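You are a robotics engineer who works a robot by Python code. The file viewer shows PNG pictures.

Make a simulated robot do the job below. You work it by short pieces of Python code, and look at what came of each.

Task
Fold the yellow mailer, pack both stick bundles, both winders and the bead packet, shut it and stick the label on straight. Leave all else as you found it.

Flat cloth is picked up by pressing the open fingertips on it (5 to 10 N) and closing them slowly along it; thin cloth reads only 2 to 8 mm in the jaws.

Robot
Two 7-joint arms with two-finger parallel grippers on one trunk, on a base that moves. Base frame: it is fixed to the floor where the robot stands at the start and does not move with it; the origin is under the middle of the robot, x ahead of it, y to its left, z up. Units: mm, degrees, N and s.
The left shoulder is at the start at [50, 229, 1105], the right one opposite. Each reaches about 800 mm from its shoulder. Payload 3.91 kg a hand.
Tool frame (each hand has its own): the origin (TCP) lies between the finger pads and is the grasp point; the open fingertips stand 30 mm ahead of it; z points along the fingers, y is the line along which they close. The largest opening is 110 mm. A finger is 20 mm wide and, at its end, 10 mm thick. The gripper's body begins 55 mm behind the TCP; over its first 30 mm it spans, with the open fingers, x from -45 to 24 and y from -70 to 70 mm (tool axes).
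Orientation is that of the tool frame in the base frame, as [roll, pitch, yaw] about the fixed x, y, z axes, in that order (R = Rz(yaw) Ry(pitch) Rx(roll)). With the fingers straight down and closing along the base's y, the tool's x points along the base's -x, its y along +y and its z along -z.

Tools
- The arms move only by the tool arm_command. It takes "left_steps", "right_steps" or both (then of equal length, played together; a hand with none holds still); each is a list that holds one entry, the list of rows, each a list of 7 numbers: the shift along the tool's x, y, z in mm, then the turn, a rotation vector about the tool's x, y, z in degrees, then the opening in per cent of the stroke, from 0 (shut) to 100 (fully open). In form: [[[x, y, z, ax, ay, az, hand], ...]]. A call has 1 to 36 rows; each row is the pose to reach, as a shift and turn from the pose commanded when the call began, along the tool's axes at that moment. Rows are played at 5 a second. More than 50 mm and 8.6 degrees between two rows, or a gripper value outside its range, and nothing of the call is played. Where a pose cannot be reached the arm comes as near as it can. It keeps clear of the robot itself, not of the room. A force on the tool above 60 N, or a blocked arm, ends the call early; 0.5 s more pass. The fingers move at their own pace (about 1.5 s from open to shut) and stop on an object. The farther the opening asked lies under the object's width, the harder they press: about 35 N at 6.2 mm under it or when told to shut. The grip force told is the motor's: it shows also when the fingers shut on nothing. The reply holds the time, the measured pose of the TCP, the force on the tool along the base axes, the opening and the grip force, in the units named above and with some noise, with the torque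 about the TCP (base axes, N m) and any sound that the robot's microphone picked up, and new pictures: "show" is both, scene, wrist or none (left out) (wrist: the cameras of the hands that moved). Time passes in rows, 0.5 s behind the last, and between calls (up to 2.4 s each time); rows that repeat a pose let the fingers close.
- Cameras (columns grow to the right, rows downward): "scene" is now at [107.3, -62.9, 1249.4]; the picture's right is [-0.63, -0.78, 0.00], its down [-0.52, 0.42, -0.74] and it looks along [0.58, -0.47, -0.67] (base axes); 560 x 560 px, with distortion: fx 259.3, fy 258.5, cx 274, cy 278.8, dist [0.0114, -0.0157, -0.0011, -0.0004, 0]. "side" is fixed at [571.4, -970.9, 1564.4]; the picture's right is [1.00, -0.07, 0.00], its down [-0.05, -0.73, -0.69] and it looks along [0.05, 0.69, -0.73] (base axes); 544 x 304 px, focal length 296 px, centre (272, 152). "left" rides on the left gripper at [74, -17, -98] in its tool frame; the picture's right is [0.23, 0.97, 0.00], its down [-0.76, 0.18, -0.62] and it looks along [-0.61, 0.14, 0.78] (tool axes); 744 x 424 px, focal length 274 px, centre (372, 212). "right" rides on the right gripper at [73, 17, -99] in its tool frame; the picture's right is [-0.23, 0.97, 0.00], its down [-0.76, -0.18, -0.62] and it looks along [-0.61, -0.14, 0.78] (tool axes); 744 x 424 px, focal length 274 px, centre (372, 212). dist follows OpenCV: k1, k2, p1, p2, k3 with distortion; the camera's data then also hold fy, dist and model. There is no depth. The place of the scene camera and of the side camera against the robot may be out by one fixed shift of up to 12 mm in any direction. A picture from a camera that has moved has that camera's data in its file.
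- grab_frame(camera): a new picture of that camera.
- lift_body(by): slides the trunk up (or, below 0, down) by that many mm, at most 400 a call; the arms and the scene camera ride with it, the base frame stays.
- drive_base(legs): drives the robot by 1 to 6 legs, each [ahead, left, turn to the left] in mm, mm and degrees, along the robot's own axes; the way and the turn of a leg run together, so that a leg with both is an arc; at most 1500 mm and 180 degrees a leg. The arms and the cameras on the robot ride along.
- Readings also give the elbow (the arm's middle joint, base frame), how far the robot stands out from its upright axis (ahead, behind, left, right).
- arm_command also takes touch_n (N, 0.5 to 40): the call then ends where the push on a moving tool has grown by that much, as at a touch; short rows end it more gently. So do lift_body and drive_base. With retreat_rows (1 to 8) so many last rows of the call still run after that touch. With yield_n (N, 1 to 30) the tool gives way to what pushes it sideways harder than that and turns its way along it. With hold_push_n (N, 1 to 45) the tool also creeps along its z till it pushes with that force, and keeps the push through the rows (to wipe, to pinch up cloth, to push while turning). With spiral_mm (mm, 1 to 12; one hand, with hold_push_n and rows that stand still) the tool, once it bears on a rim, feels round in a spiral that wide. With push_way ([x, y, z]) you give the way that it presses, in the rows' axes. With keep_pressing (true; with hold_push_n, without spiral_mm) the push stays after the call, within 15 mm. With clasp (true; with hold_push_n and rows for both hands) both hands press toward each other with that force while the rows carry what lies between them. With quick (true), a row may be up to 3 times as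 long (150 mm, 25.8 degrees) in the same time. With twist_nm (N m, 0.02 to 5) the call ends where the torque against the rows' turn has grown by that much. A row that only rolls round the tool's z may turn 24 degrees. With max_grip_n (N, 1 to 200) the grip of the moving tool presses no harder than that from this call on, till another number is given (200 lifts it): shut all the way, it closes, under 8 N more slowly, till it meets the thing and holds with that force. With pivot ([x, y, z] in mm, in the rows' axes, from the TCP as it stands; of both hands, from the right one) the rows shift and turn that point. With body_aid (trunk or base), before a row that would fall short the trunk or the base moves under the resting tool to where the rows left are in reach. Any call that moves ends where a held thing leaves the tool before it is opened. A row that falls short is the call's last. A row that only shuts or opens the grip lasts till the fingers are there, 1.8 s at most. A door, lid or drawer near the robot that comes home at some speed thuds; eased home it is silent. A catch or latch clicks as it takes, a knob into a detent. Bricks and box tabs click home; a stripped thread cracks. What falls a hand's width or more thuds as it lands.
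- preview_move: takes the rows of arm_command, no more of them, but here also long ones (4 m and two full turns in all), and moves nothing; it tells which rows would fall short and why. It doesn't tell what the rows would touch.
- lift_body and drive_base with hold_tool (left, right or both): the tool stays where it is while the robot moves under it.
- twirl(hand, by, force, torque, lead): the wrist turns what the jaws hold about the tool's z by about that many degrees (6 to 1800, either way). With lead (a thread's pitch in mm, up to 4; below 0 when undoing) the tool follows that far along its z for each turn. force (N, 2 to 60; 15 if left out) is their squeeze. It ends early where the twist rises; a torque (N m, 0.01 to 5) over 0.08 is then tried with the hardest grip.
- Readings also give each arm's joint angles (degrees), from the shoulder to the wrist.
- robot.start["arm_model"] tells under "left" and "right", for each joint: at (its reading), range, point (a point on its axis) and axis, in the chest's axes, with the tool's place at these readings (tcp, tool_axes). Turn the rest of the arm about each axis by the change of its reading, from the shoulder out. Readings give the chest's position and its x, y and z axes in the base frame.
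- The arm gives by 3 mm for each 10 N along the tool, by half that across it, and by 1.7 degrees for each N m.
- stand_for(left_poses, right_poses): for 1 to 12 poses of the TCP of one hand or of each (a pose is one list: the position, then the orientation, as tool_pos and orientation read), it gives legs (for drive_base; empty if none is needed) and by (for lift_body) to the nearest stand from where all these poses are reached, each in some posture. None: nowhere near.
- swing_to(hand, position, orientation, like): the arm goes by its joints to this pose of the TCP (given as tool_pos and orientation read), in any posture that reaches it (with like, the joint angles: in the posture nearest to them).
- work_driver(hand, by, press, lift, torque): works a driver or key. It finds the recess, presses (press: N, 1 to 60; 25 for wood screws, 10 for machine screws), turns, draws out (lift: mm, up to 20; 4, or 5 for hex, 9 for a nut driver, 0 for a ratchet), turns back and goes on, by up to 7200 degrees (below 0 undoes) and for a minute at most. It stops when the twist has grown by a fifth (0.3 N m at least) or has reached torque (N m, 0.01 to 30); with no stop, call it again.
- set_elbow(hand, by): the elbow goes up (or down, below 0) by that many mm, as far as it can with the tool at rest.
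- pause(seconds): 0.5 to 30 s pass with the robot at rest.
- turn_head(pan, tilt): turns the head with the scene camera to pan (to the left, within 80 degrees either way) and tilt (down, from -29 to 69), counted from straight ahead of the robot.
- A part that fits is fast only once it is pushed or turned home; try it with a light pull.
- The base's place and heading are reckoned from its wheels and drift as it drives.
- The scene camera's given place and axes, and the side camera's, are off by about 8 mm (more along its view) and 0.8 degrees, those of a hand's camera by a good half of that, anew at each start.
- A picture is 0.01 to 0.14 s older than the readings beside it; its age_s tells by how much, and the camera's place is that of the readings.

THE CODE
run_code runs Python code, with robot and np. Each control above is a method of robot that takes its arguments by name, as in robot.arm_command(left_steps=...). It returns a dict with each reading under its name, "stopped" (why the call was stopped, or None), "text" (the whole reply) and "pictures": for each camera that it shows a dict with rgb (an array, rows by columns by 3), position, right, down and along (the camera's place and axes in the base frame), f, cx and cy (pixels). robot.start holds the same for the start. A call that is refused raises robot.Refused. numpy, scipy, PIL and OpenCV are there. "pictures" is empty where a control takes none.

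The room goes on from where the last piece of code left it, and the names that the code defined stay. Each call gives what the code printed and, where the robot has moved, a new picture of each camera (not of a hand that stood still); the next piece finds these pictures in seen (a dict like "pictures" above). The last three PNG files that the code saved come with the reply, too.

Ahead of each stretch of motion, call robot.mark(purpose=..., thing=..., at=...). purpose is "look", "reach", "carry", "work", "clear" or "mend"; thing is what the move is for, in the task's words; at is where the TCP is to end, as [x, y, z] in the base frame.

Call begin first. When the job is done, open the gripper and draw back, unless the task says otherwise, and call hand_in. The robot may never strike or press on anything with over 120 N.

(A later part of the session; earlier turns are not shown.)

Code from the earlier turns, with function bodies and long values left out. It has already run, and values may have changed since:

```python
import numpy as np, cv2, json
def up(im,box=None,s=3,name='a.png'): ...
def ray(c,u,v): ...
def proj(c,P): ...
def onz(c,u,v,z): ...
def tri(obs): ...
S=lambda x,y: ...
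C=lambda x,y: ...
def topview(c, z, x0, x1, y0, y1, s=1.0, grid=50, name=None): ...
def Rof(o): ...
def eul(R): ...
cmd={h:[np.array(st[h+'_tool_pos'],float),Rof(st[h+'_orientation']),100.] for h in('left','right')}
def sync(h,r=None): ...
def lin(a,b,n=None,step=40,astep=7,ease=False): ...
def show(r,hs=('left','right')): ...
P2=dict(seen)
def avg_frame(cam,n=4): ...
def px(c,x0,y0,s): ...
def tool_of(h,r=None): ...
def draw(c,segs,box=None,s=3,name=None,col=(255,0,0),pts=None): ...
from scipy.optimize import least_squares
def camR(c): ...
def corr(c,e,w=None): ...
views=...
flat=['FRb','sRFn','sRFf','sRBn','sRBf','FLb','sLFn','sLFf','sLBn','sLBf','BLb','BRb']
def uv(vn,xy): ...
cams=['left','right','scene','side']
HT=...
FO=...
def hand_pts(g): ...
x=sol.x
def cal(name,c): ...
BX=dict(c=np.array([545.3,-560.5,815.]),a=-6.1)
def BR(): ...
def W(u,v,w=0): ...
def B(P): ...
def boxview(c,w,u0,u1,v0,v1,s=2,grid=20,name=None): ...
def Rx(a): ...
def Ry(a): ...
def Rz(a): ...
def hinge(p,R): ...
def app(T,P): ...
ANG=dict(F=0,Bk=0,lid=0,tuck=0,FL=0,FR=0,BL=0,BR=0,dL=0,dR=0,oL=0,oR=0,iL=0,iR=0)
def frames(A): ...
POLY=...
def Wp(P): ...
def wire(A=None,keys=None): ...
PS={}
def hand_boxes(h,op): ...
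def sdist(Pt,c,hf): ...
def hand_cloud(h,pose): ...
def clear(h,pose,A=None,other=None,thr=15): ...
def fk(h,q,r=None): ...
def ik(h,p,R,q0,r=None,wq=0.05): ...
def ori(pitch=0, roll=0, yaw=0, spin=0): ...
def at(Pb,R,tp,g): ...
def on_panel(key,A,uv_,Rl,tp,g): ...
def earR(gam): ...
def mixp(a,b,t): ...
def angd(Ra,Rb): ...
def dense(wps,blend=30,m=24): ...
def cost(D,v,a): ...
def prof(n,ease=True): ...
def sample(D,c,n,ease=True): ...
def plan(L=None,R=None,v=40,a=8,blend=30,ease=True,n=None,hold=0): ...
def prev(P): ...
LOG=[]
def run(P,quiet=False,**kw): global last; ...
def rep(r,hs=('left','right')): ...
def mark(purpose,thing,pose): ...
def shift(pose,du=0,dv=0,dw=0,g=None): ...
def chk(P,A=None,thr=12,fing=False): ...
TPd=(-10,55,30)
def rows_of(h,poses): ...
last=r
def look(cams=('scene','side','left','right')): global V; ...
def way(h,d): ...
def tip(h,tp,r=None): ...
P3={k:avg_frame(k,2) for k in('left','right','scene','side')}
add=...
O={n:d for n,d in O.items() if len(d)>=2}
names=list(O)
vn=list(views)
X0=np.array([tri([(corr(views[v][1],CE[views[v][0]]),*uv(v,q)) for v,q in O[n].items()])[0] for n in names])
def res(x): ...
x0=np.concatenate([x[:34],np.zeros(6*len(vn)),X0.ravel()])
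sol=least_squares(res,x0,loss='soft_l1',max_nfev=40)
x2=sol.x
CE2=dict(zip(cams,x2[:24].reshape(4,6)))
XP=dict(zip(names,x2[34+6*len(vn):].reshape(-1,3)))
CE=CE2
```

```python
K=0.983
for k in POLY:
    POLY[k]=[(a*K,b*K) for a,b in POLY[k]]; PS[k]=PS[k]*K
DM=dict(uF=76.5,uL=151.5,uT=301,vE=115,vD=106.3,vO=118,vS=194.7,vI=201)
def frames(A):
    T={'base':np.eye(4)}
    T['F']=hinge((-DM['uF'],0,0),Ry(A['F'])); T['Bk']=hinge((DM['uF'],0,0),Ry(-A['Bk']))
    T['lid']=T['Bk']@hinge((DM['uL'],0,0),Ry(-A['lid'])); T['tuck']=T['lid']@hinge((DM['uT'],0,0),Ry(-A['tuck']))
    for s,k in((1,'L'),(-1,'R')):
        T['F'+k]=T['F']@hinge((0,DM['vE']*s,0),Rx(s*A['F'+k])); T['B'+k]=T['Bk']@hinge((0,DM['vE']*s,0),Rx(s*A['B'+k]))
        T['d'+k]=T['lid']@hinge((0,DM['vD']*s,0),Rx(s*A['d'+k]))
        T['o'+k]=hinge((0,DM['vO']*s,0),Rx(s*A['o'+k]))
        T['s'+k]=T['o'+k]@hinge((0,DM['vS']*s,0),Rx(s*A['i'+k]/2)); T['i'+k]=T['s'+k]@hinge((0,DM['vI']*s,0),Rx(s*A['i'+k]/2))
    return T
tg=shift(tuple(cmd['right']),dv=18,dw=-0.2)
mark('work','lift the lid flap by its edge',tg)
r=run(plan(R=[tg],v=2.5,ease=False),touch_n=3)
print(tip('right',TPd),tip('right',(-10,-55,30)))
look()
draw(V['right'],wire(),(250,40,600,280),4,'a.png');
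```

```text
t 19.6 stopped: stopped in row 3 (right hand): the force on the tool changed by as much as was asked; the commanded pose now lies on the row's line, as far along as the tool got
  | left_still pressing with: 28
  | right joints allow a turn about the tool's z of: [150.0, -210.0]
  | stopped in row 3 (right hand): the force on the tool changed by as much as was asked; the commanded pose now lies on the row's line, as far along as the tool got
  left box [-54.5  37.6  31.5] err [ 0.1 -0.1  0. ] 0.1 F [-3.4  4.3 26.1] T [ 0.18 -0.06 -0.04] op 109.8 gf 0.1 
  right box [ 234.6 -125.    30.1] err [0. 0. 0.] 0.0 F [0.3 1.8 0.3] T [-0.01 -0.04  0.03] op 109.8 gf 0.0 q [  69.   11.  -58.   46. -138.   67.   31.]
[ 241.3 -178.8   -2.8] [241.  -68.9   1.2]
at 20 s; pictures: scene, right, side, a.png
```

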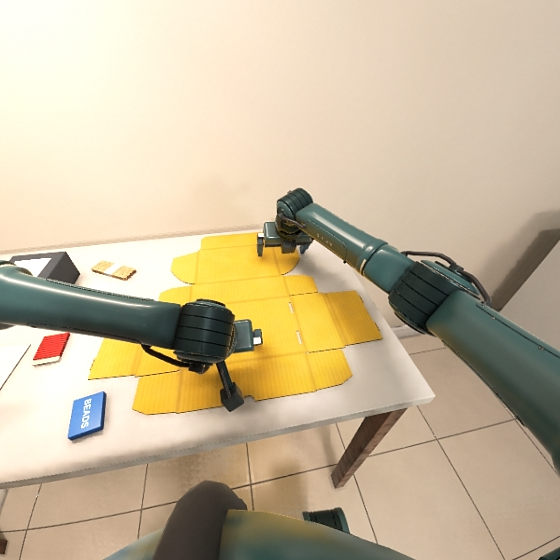

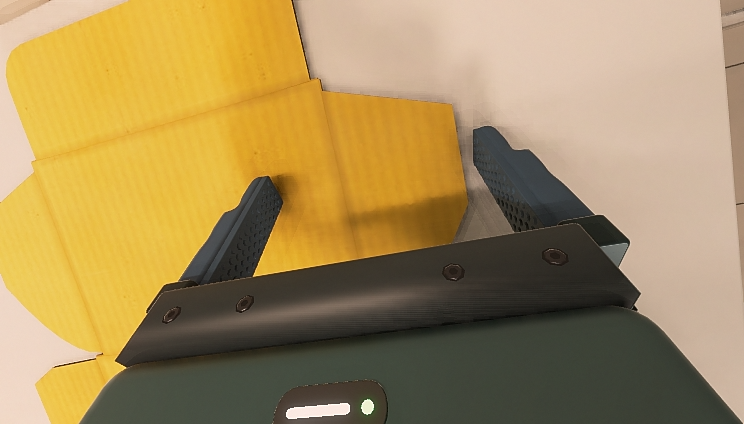

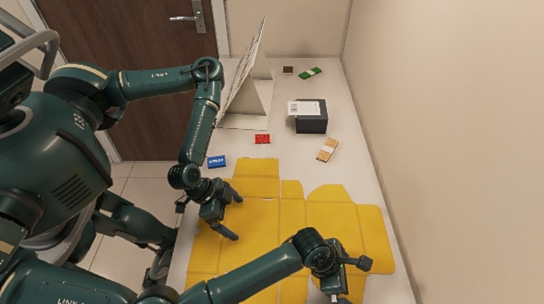

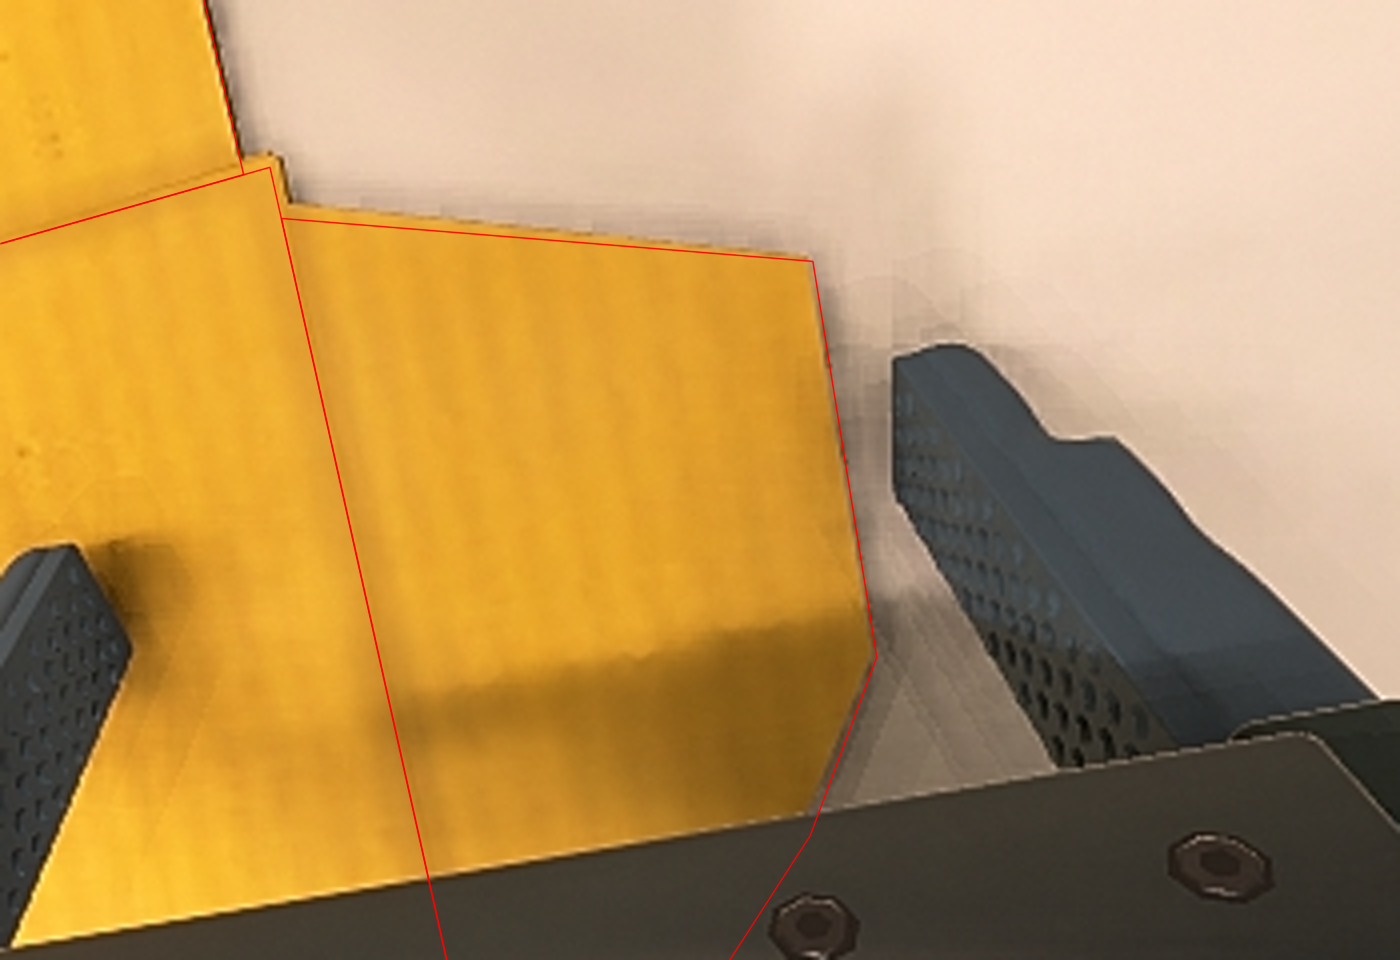

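```python
tg=shift(tuple(cmd['right']),dv=9,dw=0.4)
r=run(plan(R=[tg],v=3,ease=False,hold=2))
print(tip('right',TPd),tip('right',(-10,-55,30)))
look()
draw(V['right'],wire(),(250,40,600,280),4,'a.png');
```

```text
t 20.8 stopped: None
  | left_mean force: [-2.07, 5.47, 27.45]
  | left_still pressing with: 28
  | right_mean force: [-0.46, -2.98, -0.44]
  | right joints allow a turn about the tool's z of: [150.0, -210.0]
  left box [-54.5  37.6  31.5] err [ 0.1 -0.1  0. ] 0.2 F [-3.2  5.3 26.7] T [ 0.14 -0.08  0.01] op 109.8 gf 0.0 
  right box [ 233.  -118.9   29.7] err [-1.7 -2.9 -0.8] 0.5 F [-0.1 -3.2 -1. ] T [-0.07  0.   -0.03] op 109.9 gf 0.0 q [  69.   10.  -58.   45. -138.   67.   32.]
[ 239.3 -173.    -2.9] [239.6 -63.1   0.4]
at 21 s; pictures: scene, right, side, a.png
```

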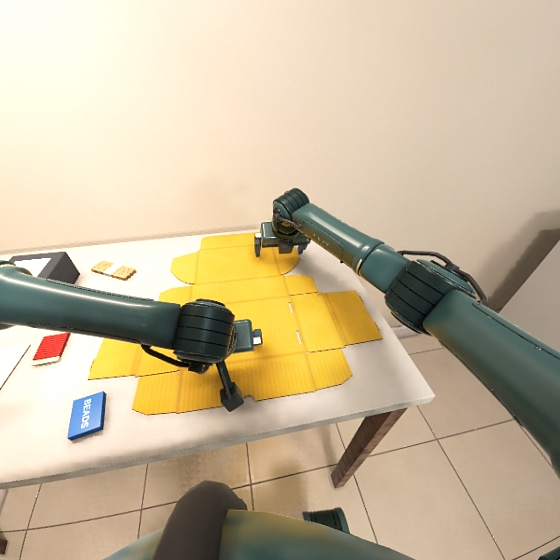

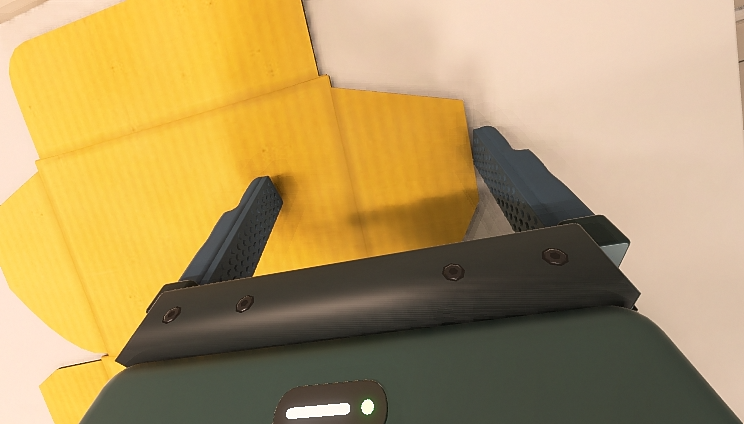

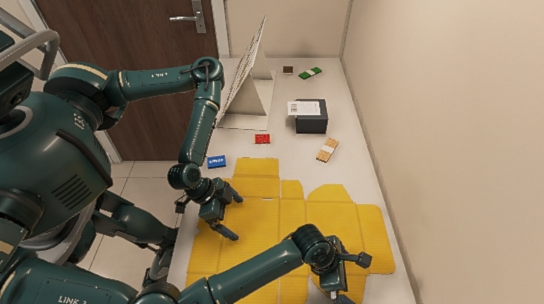

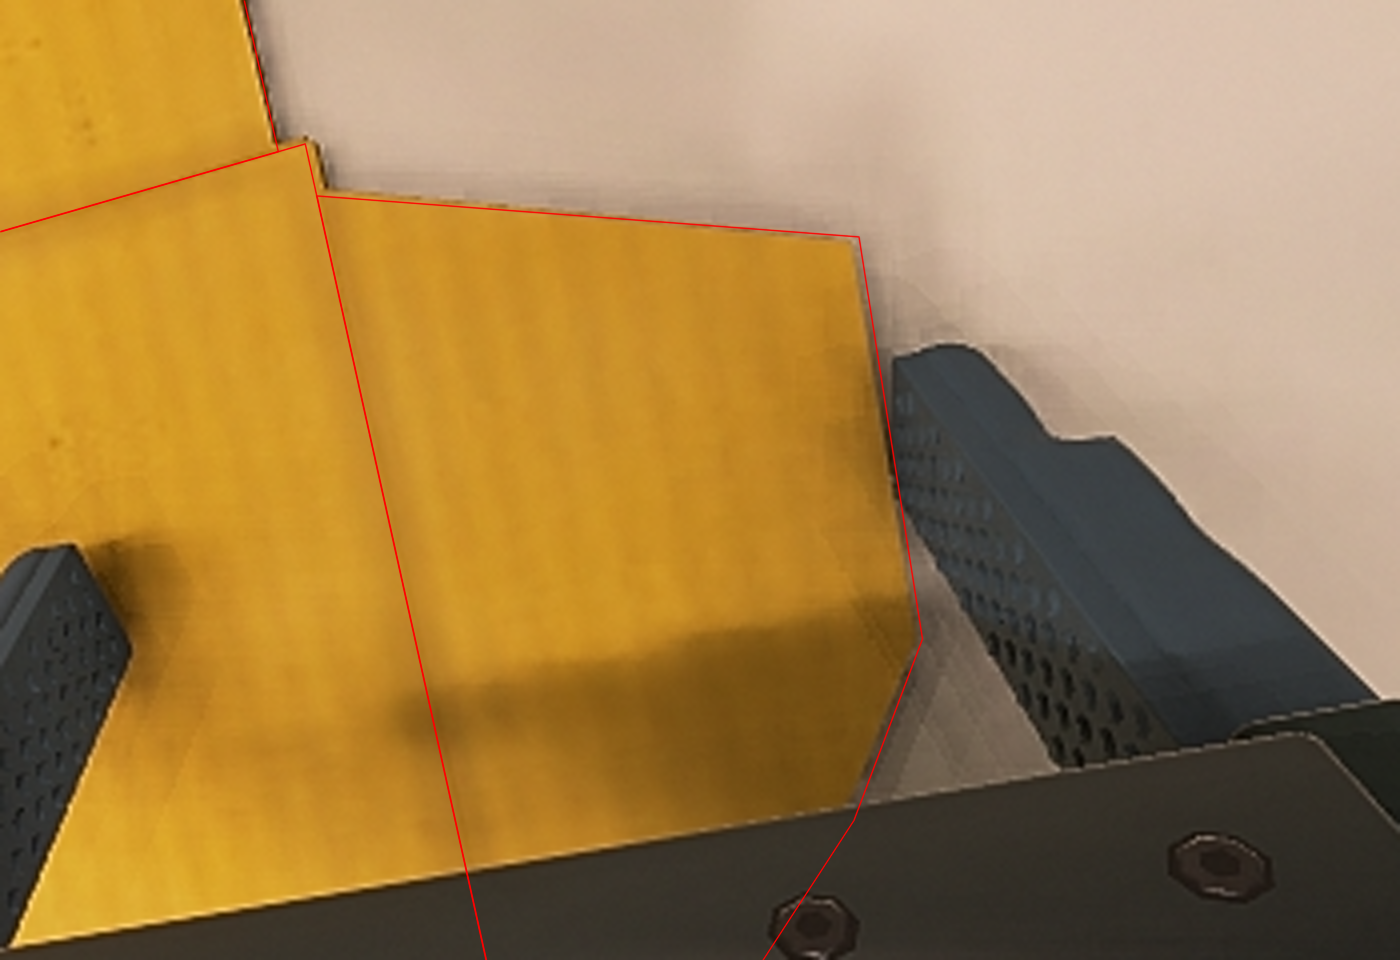

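```python
c0=B(cmd['right'][0]+cmd['right'][1]@np.array(TPd,float)); print(c0)
ps=[]
for a,rad in zip([4,11,20,30,40,50,60,68,74],[63,62.5,62.3,62,62,62,62,62,62]):
    Rr_=BR()@Rx(a*0.15)@BR().T@cmd['right'][1]
    ps.append(at((c0[0],-106.3-rad*np.cos(np.radians(a)),c0[2]+rad*np.sin(np.radians(a))),Rr_,TPd,100))
P={'right':ps}; prev(P)
mark('work','lift the lid flap by its edge',ps[-1])
r=run(P)
print(tip('right',TPd))
look()
draw(V['right'],wire(dict(dR=70)),None,2,'a.png');
```

```text
[ 241.29 -169.83   -2.41]
9 rows: every row is in reach
t 23.6 stopped: None
  | left_still pressing with: 28
  | right joints allow a turn about the tool's z of: [150.0, -210.0]
  left box [-54.3  37.7  30.1] err [ 0.3  0.  -1.4] 0.6 F [-1.8  3.  27. ] T [ 0.05 -0.12  0.33] op 109.9 gf 0.0 
  right box [236.6 -77.4  96.8] err [ 2.  -0.5 -3. ] 0.2 F [ 0.9  0.3 -0.3] T [ 0.02  0.01 -0.02] op 109.9 gf 0.0 q [  73.    8.  -53.   47. -131.   69.   34.]
[ 243.3 -124.1   54.3]
at 24 s; pictures: scene, right, side, a.png
```

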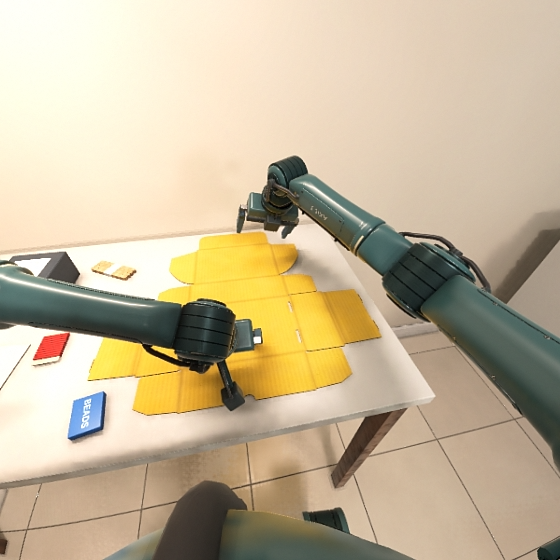

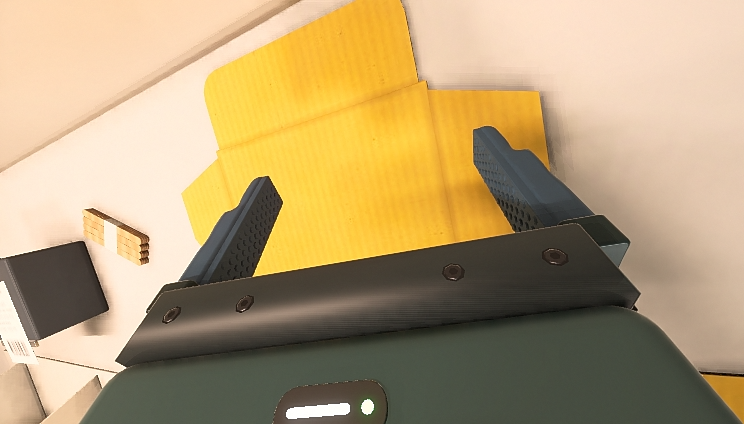

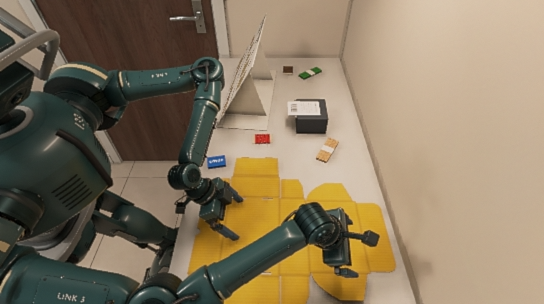

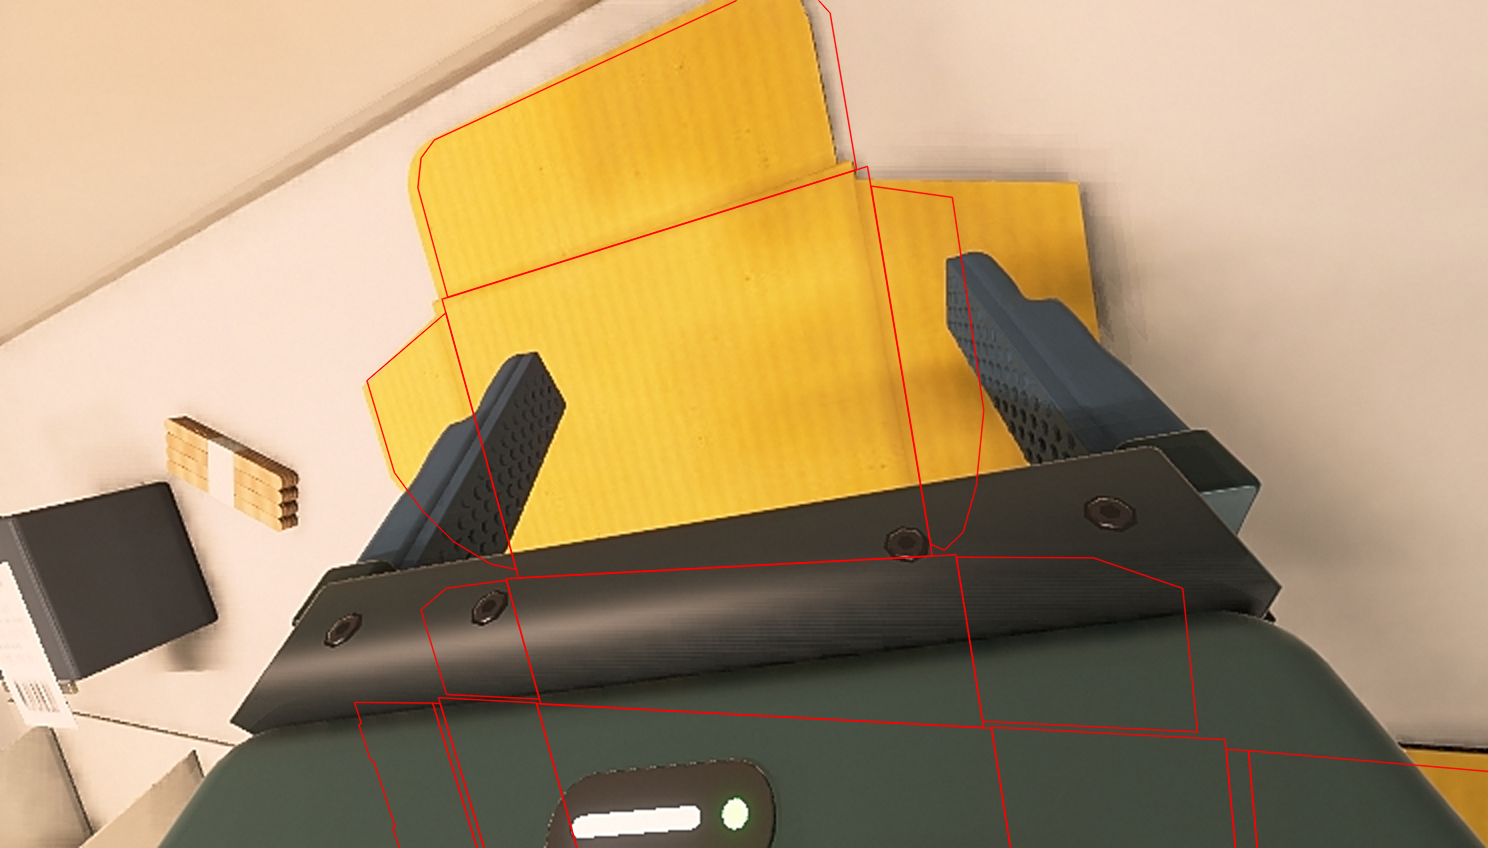

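```python
look()
def fit(obs,free,A=None,pose=True,verbose=True,prior=None):
    # obs: (camera, panel, (u,v) on the flat blank, (col,row))
    A={**ANG,**(A or {})}; c0=BX['c'].copy(); a0=BX['a']
    def f(x):
        T=frames({**A,**dict(zip(free,x[3:]))}); Rw=Rz(a0+x[2]); cc=c0+np.array([x[0],x[1],0])
        out=[proj(c,cc+Rw@app(T[k],(*p,0))[0])[0]-np.array(q) for c,k,p,q in obs]
        return np.r_[np.concatenate(out),np.array(x[:3])*(0.01 if pose else 100),0.002*(x[3:]-np.array([A[k] for k in free]))]
    s=least_squares(f,np.r_[0,0,0,[A[k] for k in free]].astype(float),loss='soft_l1')
    if verbose: print('shift',(s.x[:2]@Rz(a0)[:2,:2]).round(1),'turn',s.x[2].round(2),dict(zip(free,s.x[3:].round(1))),'res',np.abs(s.fun[:2*len(obs)]).reshape(-1,2).max(1).round(1))
    return dict(c=c0+np.array([s.x[0],s.x[1],0]),a=a0+s.x[2]),dict(zip(free,s.x[3:]))
def q_(x0,y0,s): return lambda x,y:(x0+(x+.5)/s-.5,y0+(y+.5)/s-.5)
q=q_(0,0,2); c=V['right']
obs=[(c,'lid',(301.5,-106.3),q(853,161)),(c,'lid',(301.5,107.5),q(433,302)),(c,'dR',(295.5,-106.3),q(856,179)),(c,'dR',(272,-173.5),q(1079,183)),(c,'dL',(271,175),q(363,387))]
fit(obs,['dR'])
draw(V['side'],wire(),(170,150,410,304),6,'a.png')
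draw(V['scene'],wire(),(60,200,440,440),4,'b.png')
draw(V['left'],wire(),(0,20,744,280),2.2,'c.png');
print(last['chest position'],last['chest axes'],last['robot x, y, heading'])
```

```text
shift [ 0.5 -0.3] turn 0.95 {'dR': np.float64(4.8)} res [0.3 0.3 0.2 0.1 0.4]
[68.0, -505.5, 1106.6] [[0.9955, -0.0951, 0.0021], [0.0951, 0.9955, -0.0002], [-0.002, 0.0004, 1.0]] [75.1, -506.5, -5.5]
at 24 s; pictures: a.png, b.png, c.png
```

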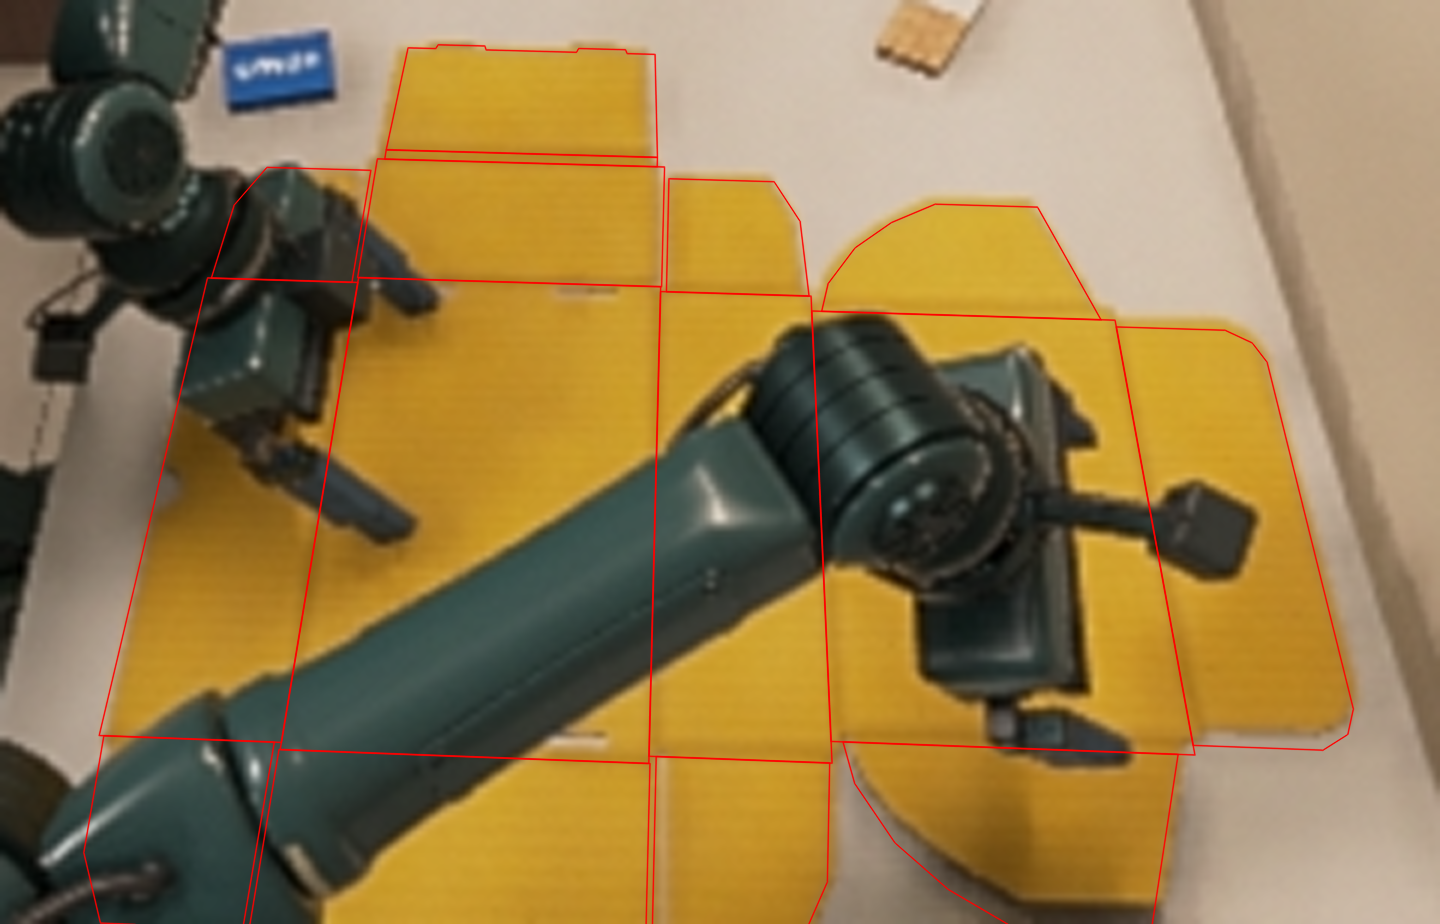

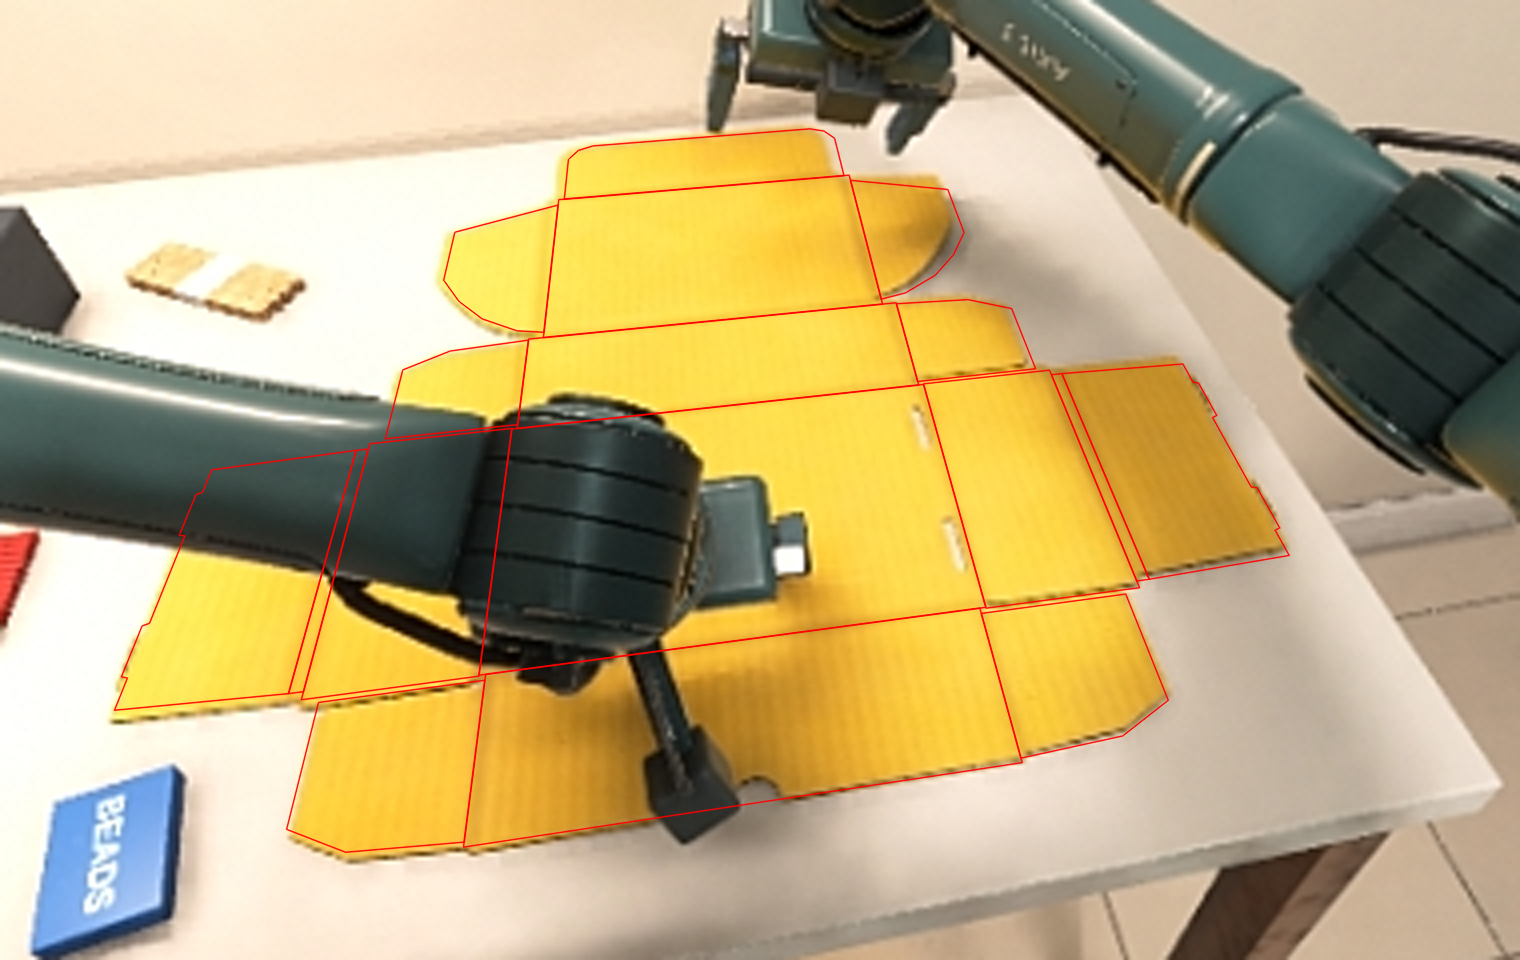

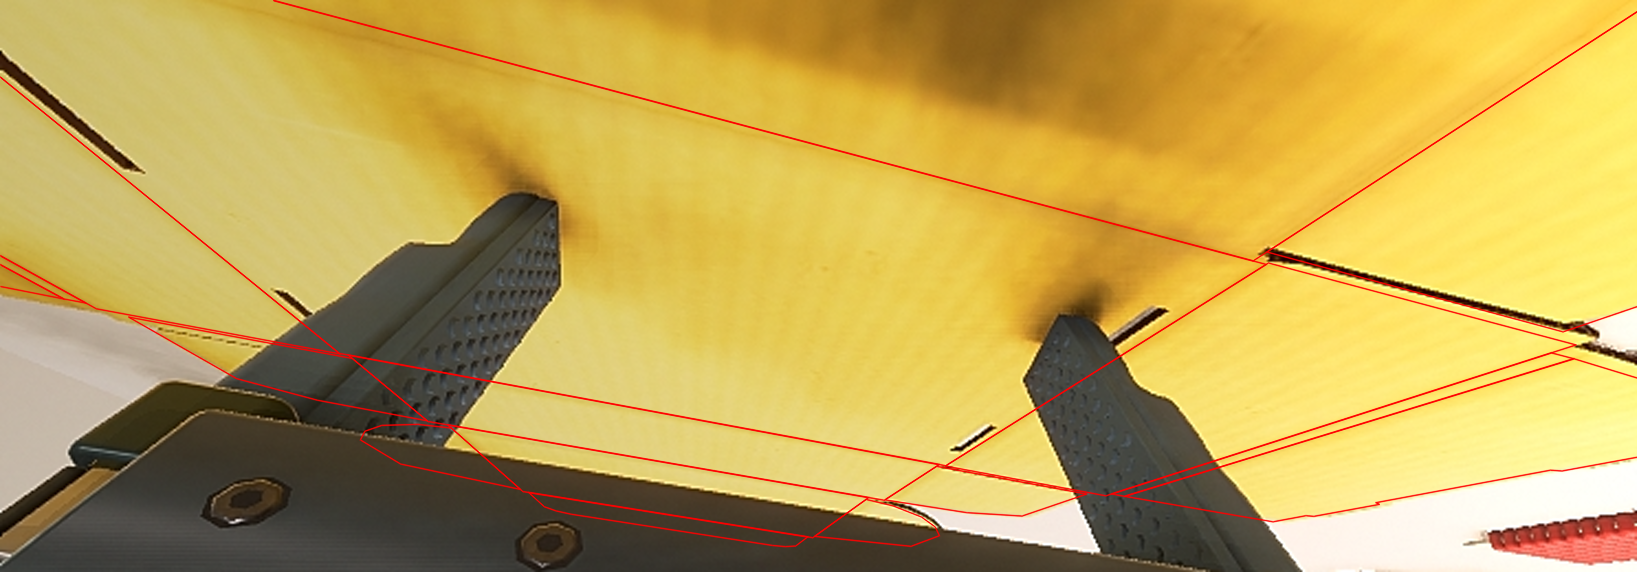

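```python
qs=q_(170,150,6); qc=q_(60,200,4)
obs+=[(V['side'],'dR',(272,-173.5),qs(1158,906)),(V['side'],'dR',(219,-173.5),qs(1020,900)),(V['scene'],'dR',(272,-173.5),qc(937,177)),(V['scene'],'iL',(-71,275.5),qc(112,720)),(V['scene'],'iR',(-70,-275.5),qc(1286,547)),(V['side'],'dL',(271,175),qs(1032,203))]
fit(obs,['dR']); fit(obs,['dR','Bk']); fit(obs,['dR','lid'])
up(V['side']['rgb'],(290,240,400,304),12,'a.png')
up(V['scene']['rgb'],(250,225,330,290),14,'b.png')
print(LOG[-1]['text'])
```

```text
shift [0.4 0.3] turn 0.86 {'dR': np.float64(7.4)} res [0.7 0.2 0.2 0.3 0.5 0.7 0.7 0.3 0.2 0.2 0.5]
shift [0.4 0.3] turn 0.86 {'dR': np.float64(7.4), 'Bk': np.float64(-0.0)} res [0.7 0.2 0.2 0.3 0.5 0.7 0.7 0.3 0.2 0.2 0.5]
shift [0.4 0.3] turn 0.86 {'dR': np.float64(7.3), 'lid': np.float64(0.0)} res [0.7 0.2 0.2 0.3 0.5 0.7 0.7 0.3 0.2 0.2 0.5]
time: 23.6
left_tool_pos: [493.2, -518.8, 852.8]
left_orientation: [-180.0, 31.0, 174.5]
left_wrist_force: [-1.5, 3.2, 27.0]
left_still pressing with: 28
left_ft_torque: [0.04, -0.12, 0.33]
left_opening: 109.9
left_gripper_force: 0.0
left_joint angles: [91.6, 19.0, -109.5, 116.8, -128.5, 79.3, -73.5]
left_elbow: [448.6, -229.6, 1112.3]
right_tool_pos: [770.1, -664.4, 919.5]
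right_orientation: [-165.1, -29.5, -13.5]
right_wrist_force: [0.9, 0.2, -0.3]
right_ft_torque: [0.02, 0.01, -0.02]
right_opening: 109.9
right_gripper_force: 0.0
right_joint angles: [73.2, 8.2, -53.0, 47.0, -131.4, 69.4, 33.9]
right_elbow: [391.8, -800.9, 1028.5]
right joints allow a turn about the tool's z of: [150.0, -210.0]
trunk travel left (down, up): [-327.0, 176.0]
robot x, y, heading: [75.1, -506.5, -5.5]
stands out: [739.0, 295.0, 374.0, 332.0]
chest position: [68.0, -505.5, 1106.6]
chest axes: [[0.9955, -0.0951, 0.0021], [0.0951, 0.9955, -0.0002], [-0.002, 0.0004, 1.0]]
head pan, tilt: [-9.9, 42.0]
at 24 s; pictures: a.png, b.png
```

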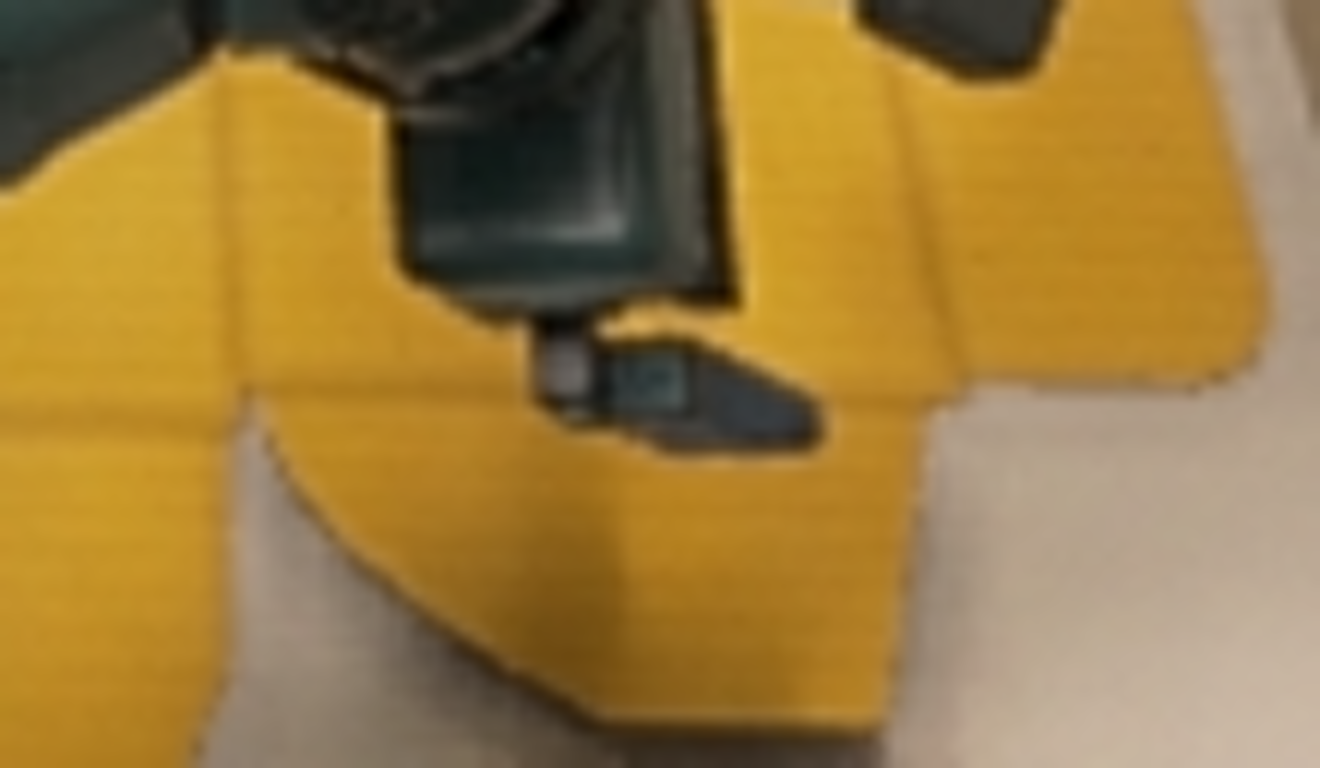

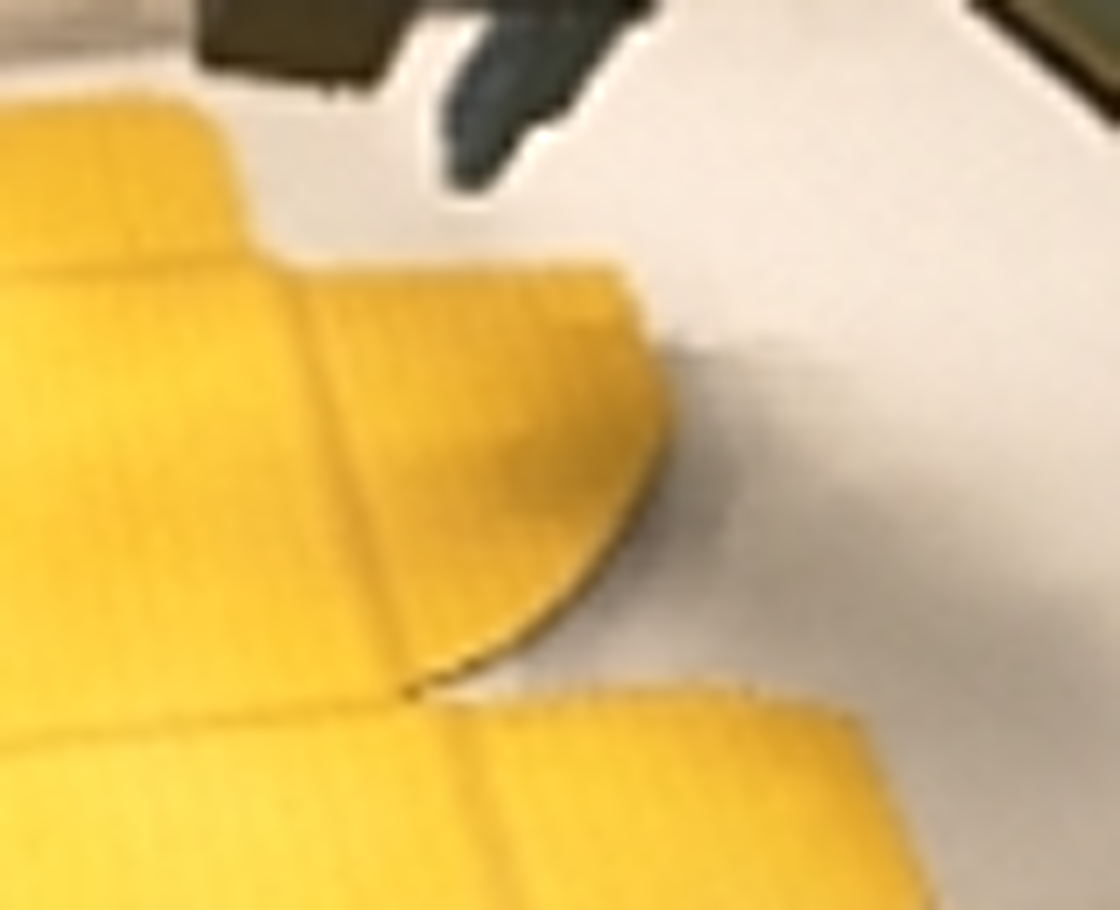

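```python
nb,_=fit(obs,['dR'],verbose=False); BX.update(nb); ANG['dR']=7.4
G=27.; TPo=(-10,G*1.1/2,30)
def lift_pose(psi,beta,s,push=0,u=243):
    ed=np.array([-106.3-(67.2-push)*np.cos(np.radians(psi)),-1.5+(67.2-push)*np.sin(np.radians(psi))])
    c=ed-s*np.array([-np.sin(np.radians(beta)),np.cos(np.radians(beta))])
    return at((u,c[0],c[1]),ori(30,beta,0,180),TPo,G)
p0=lift_pose(7.4,18,5.5,-5)
print(B(p0[0]+p0[1]@np.array(TPo)),B(p0[0]+p0[1]@np.array((-10,G*1.1/2+10,30))),B(p0[0]+p0[1]@np.array((-10,-G*1.1/2,30))))
P=plan(R=[shift(p0,dv=-6,dw=32),shift(p0,dw=1)],v=22,hold=0); prev(P); chk(P,fing=True)
mark('mend','lid flap: get the finger under its raised edge',p0)
r=run(P)
print(tip('right',TPo))
look()
draw(V['right'],wire(),(200,20,560,280),4,'a.png');
```

```text
[ 243.   -176.2     2.57] [ 243.   -185.71   -0.52] [ 243.   -147.95   11.75]
9 rows: every row is in reach
  row 7 right ['f+1/dR 3']
  row 8 right ['f+1/dR 3']
t 25.8 stopped: None
  | left_still pressing with: 28
  | right joints allow a turn about the tool's z of: [160.0, -190.0]
  left box [-54.1  38.2  30.1] err [ 0.3  0.  -1.4] 0.6 F [-2.5  4.1 26.3] T [ 0.09 -0.1   0.35] op 109.9 gf 0.0 
  right box [ 237.5 -173.4   35. ] err [ 0.8 -1.8 -2.6] 0.2 F [ 0.1  0.5 -0.2] T [-0.02 -0.01  0.  ] op 29.6 gf 0.0 q [  66.   17.  -48.   45. -123.   62.   20.]
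[ 243.8 -178.1    1. ]
at 26 s; pictures: scene, right, side, a.png
```

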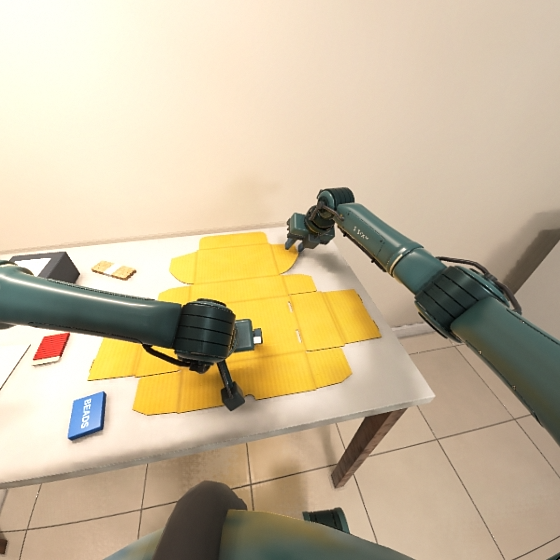

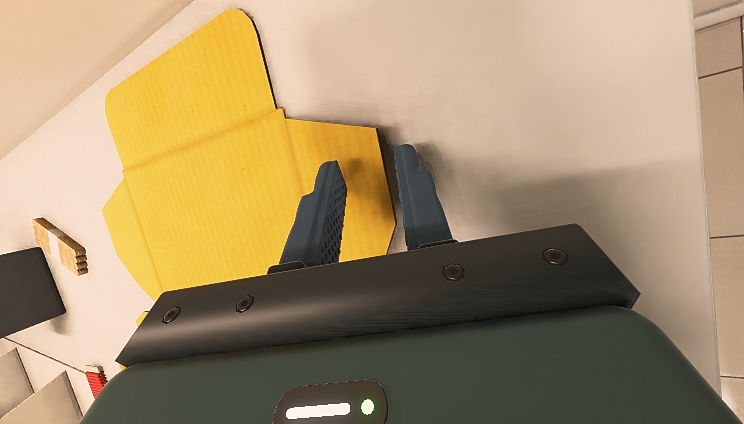

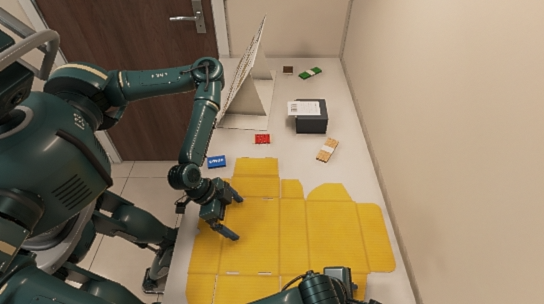

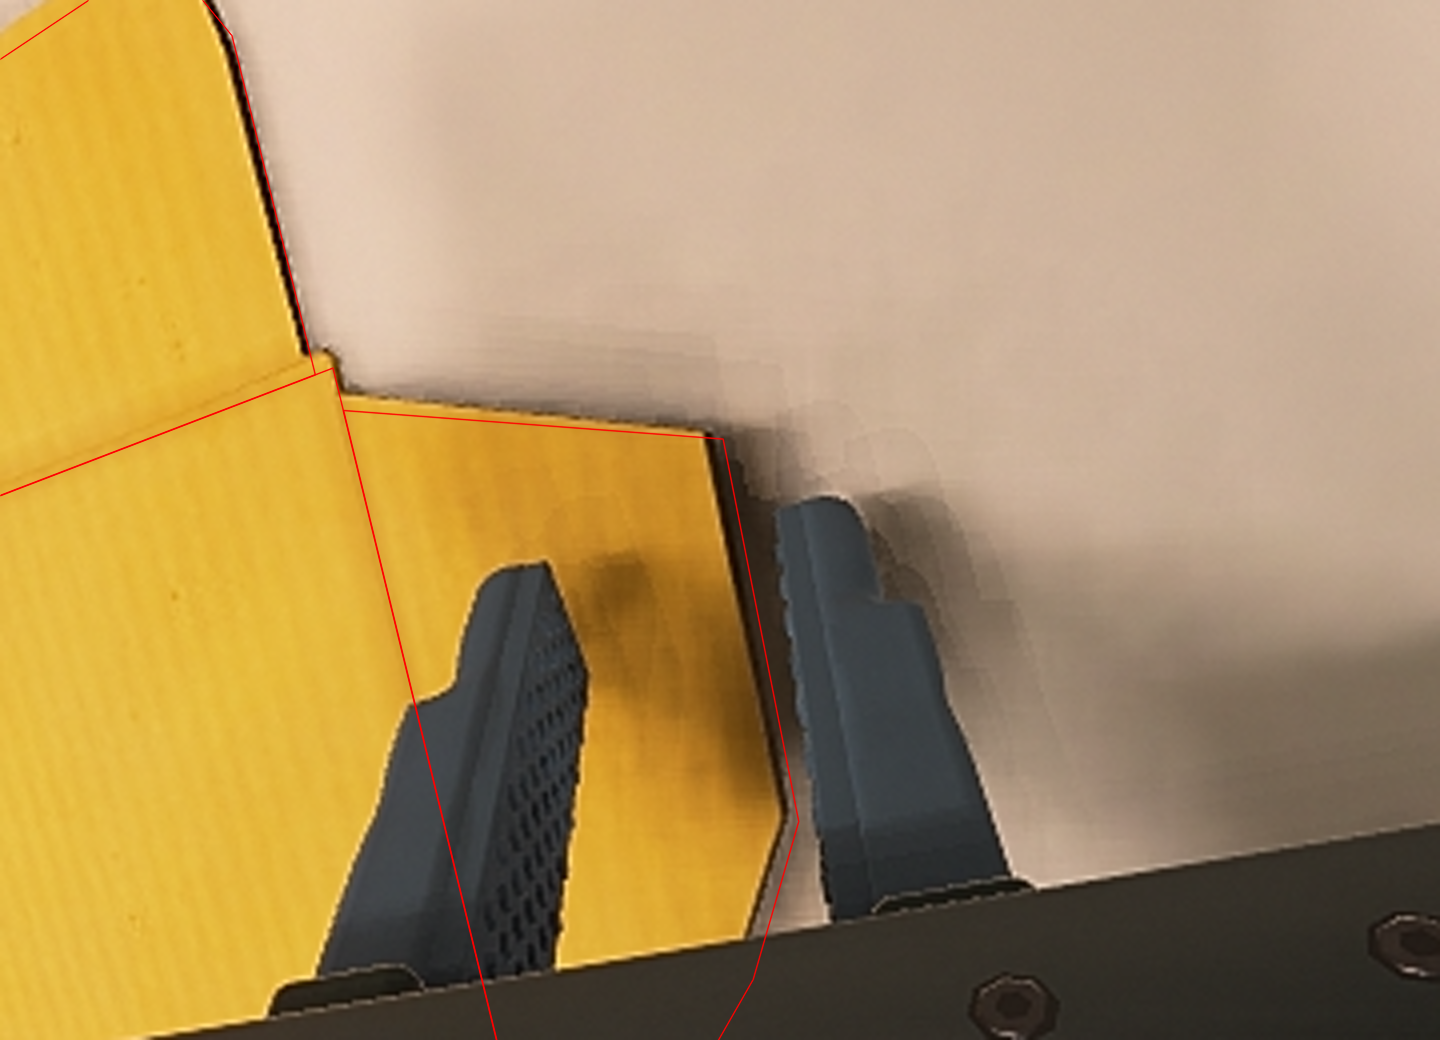

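```python
sync('right')
ps=[lift_pose(7.4,19,7,1),lift_pose(10,22,7,4.5),lift_pose(16,28,7,5),lift_pose(23,33,7,5),lift_pose(30,37,9,4.5),lift_pose(37,37,18,3),lift_pose(44,37,30,2),lift_pose(50,37,42,2),lift_pose(53,37,50,2)]
for p in ps: print(B(p[0]+p[1]@np.array(TPo)).round(1),end=' ')
P={'right':ps}; prev(P); chk(P,dict(dR=53))
mark('work','stand the lid flap up between the fingers',ps[-1])
r=run(P)
look()
draw(V['right'],wire(dict(dR=53)),None,2,'a.png');
```

```text
[ 243.  -169.7    0.4] [ 243.  -165.4    2.9] [ 243.  -162.8    9.5] [ 243.  -159.7   16.9] [ 243.  -155.2   22.7] [ 243.  -146.7   22.8] [ 243.  -135.1   19.8] [ 243.  -122.9   14.9] [ 243.  -115.4   10.6] 9 rows: every row is in reach
t 28.1 stopped: None
  | left_still pressing with: 28
  | right joints allow a turn about the tool's z of: [160.0, -190.0]
  left box [-53.7  38.3  30.1] err [ 0.7  0.2 -1.4] 1.0 F [-1.4  4.1 25.8] T [ 0.13 -0.11  0.54] op 109.9 gf 0.0 
  right box [ 237.8 -121.6   45.6] err [1.1 0.7 1.3] 0.2 F [ 0.5 -3.4  0.3] T [-0.02  0.01  0.02] op 30.0 gf 1.1 q [  63.   15.  -41.   44. -111.   57.   18.]
at 28 s; pictures: scene, right, side, a.png
```

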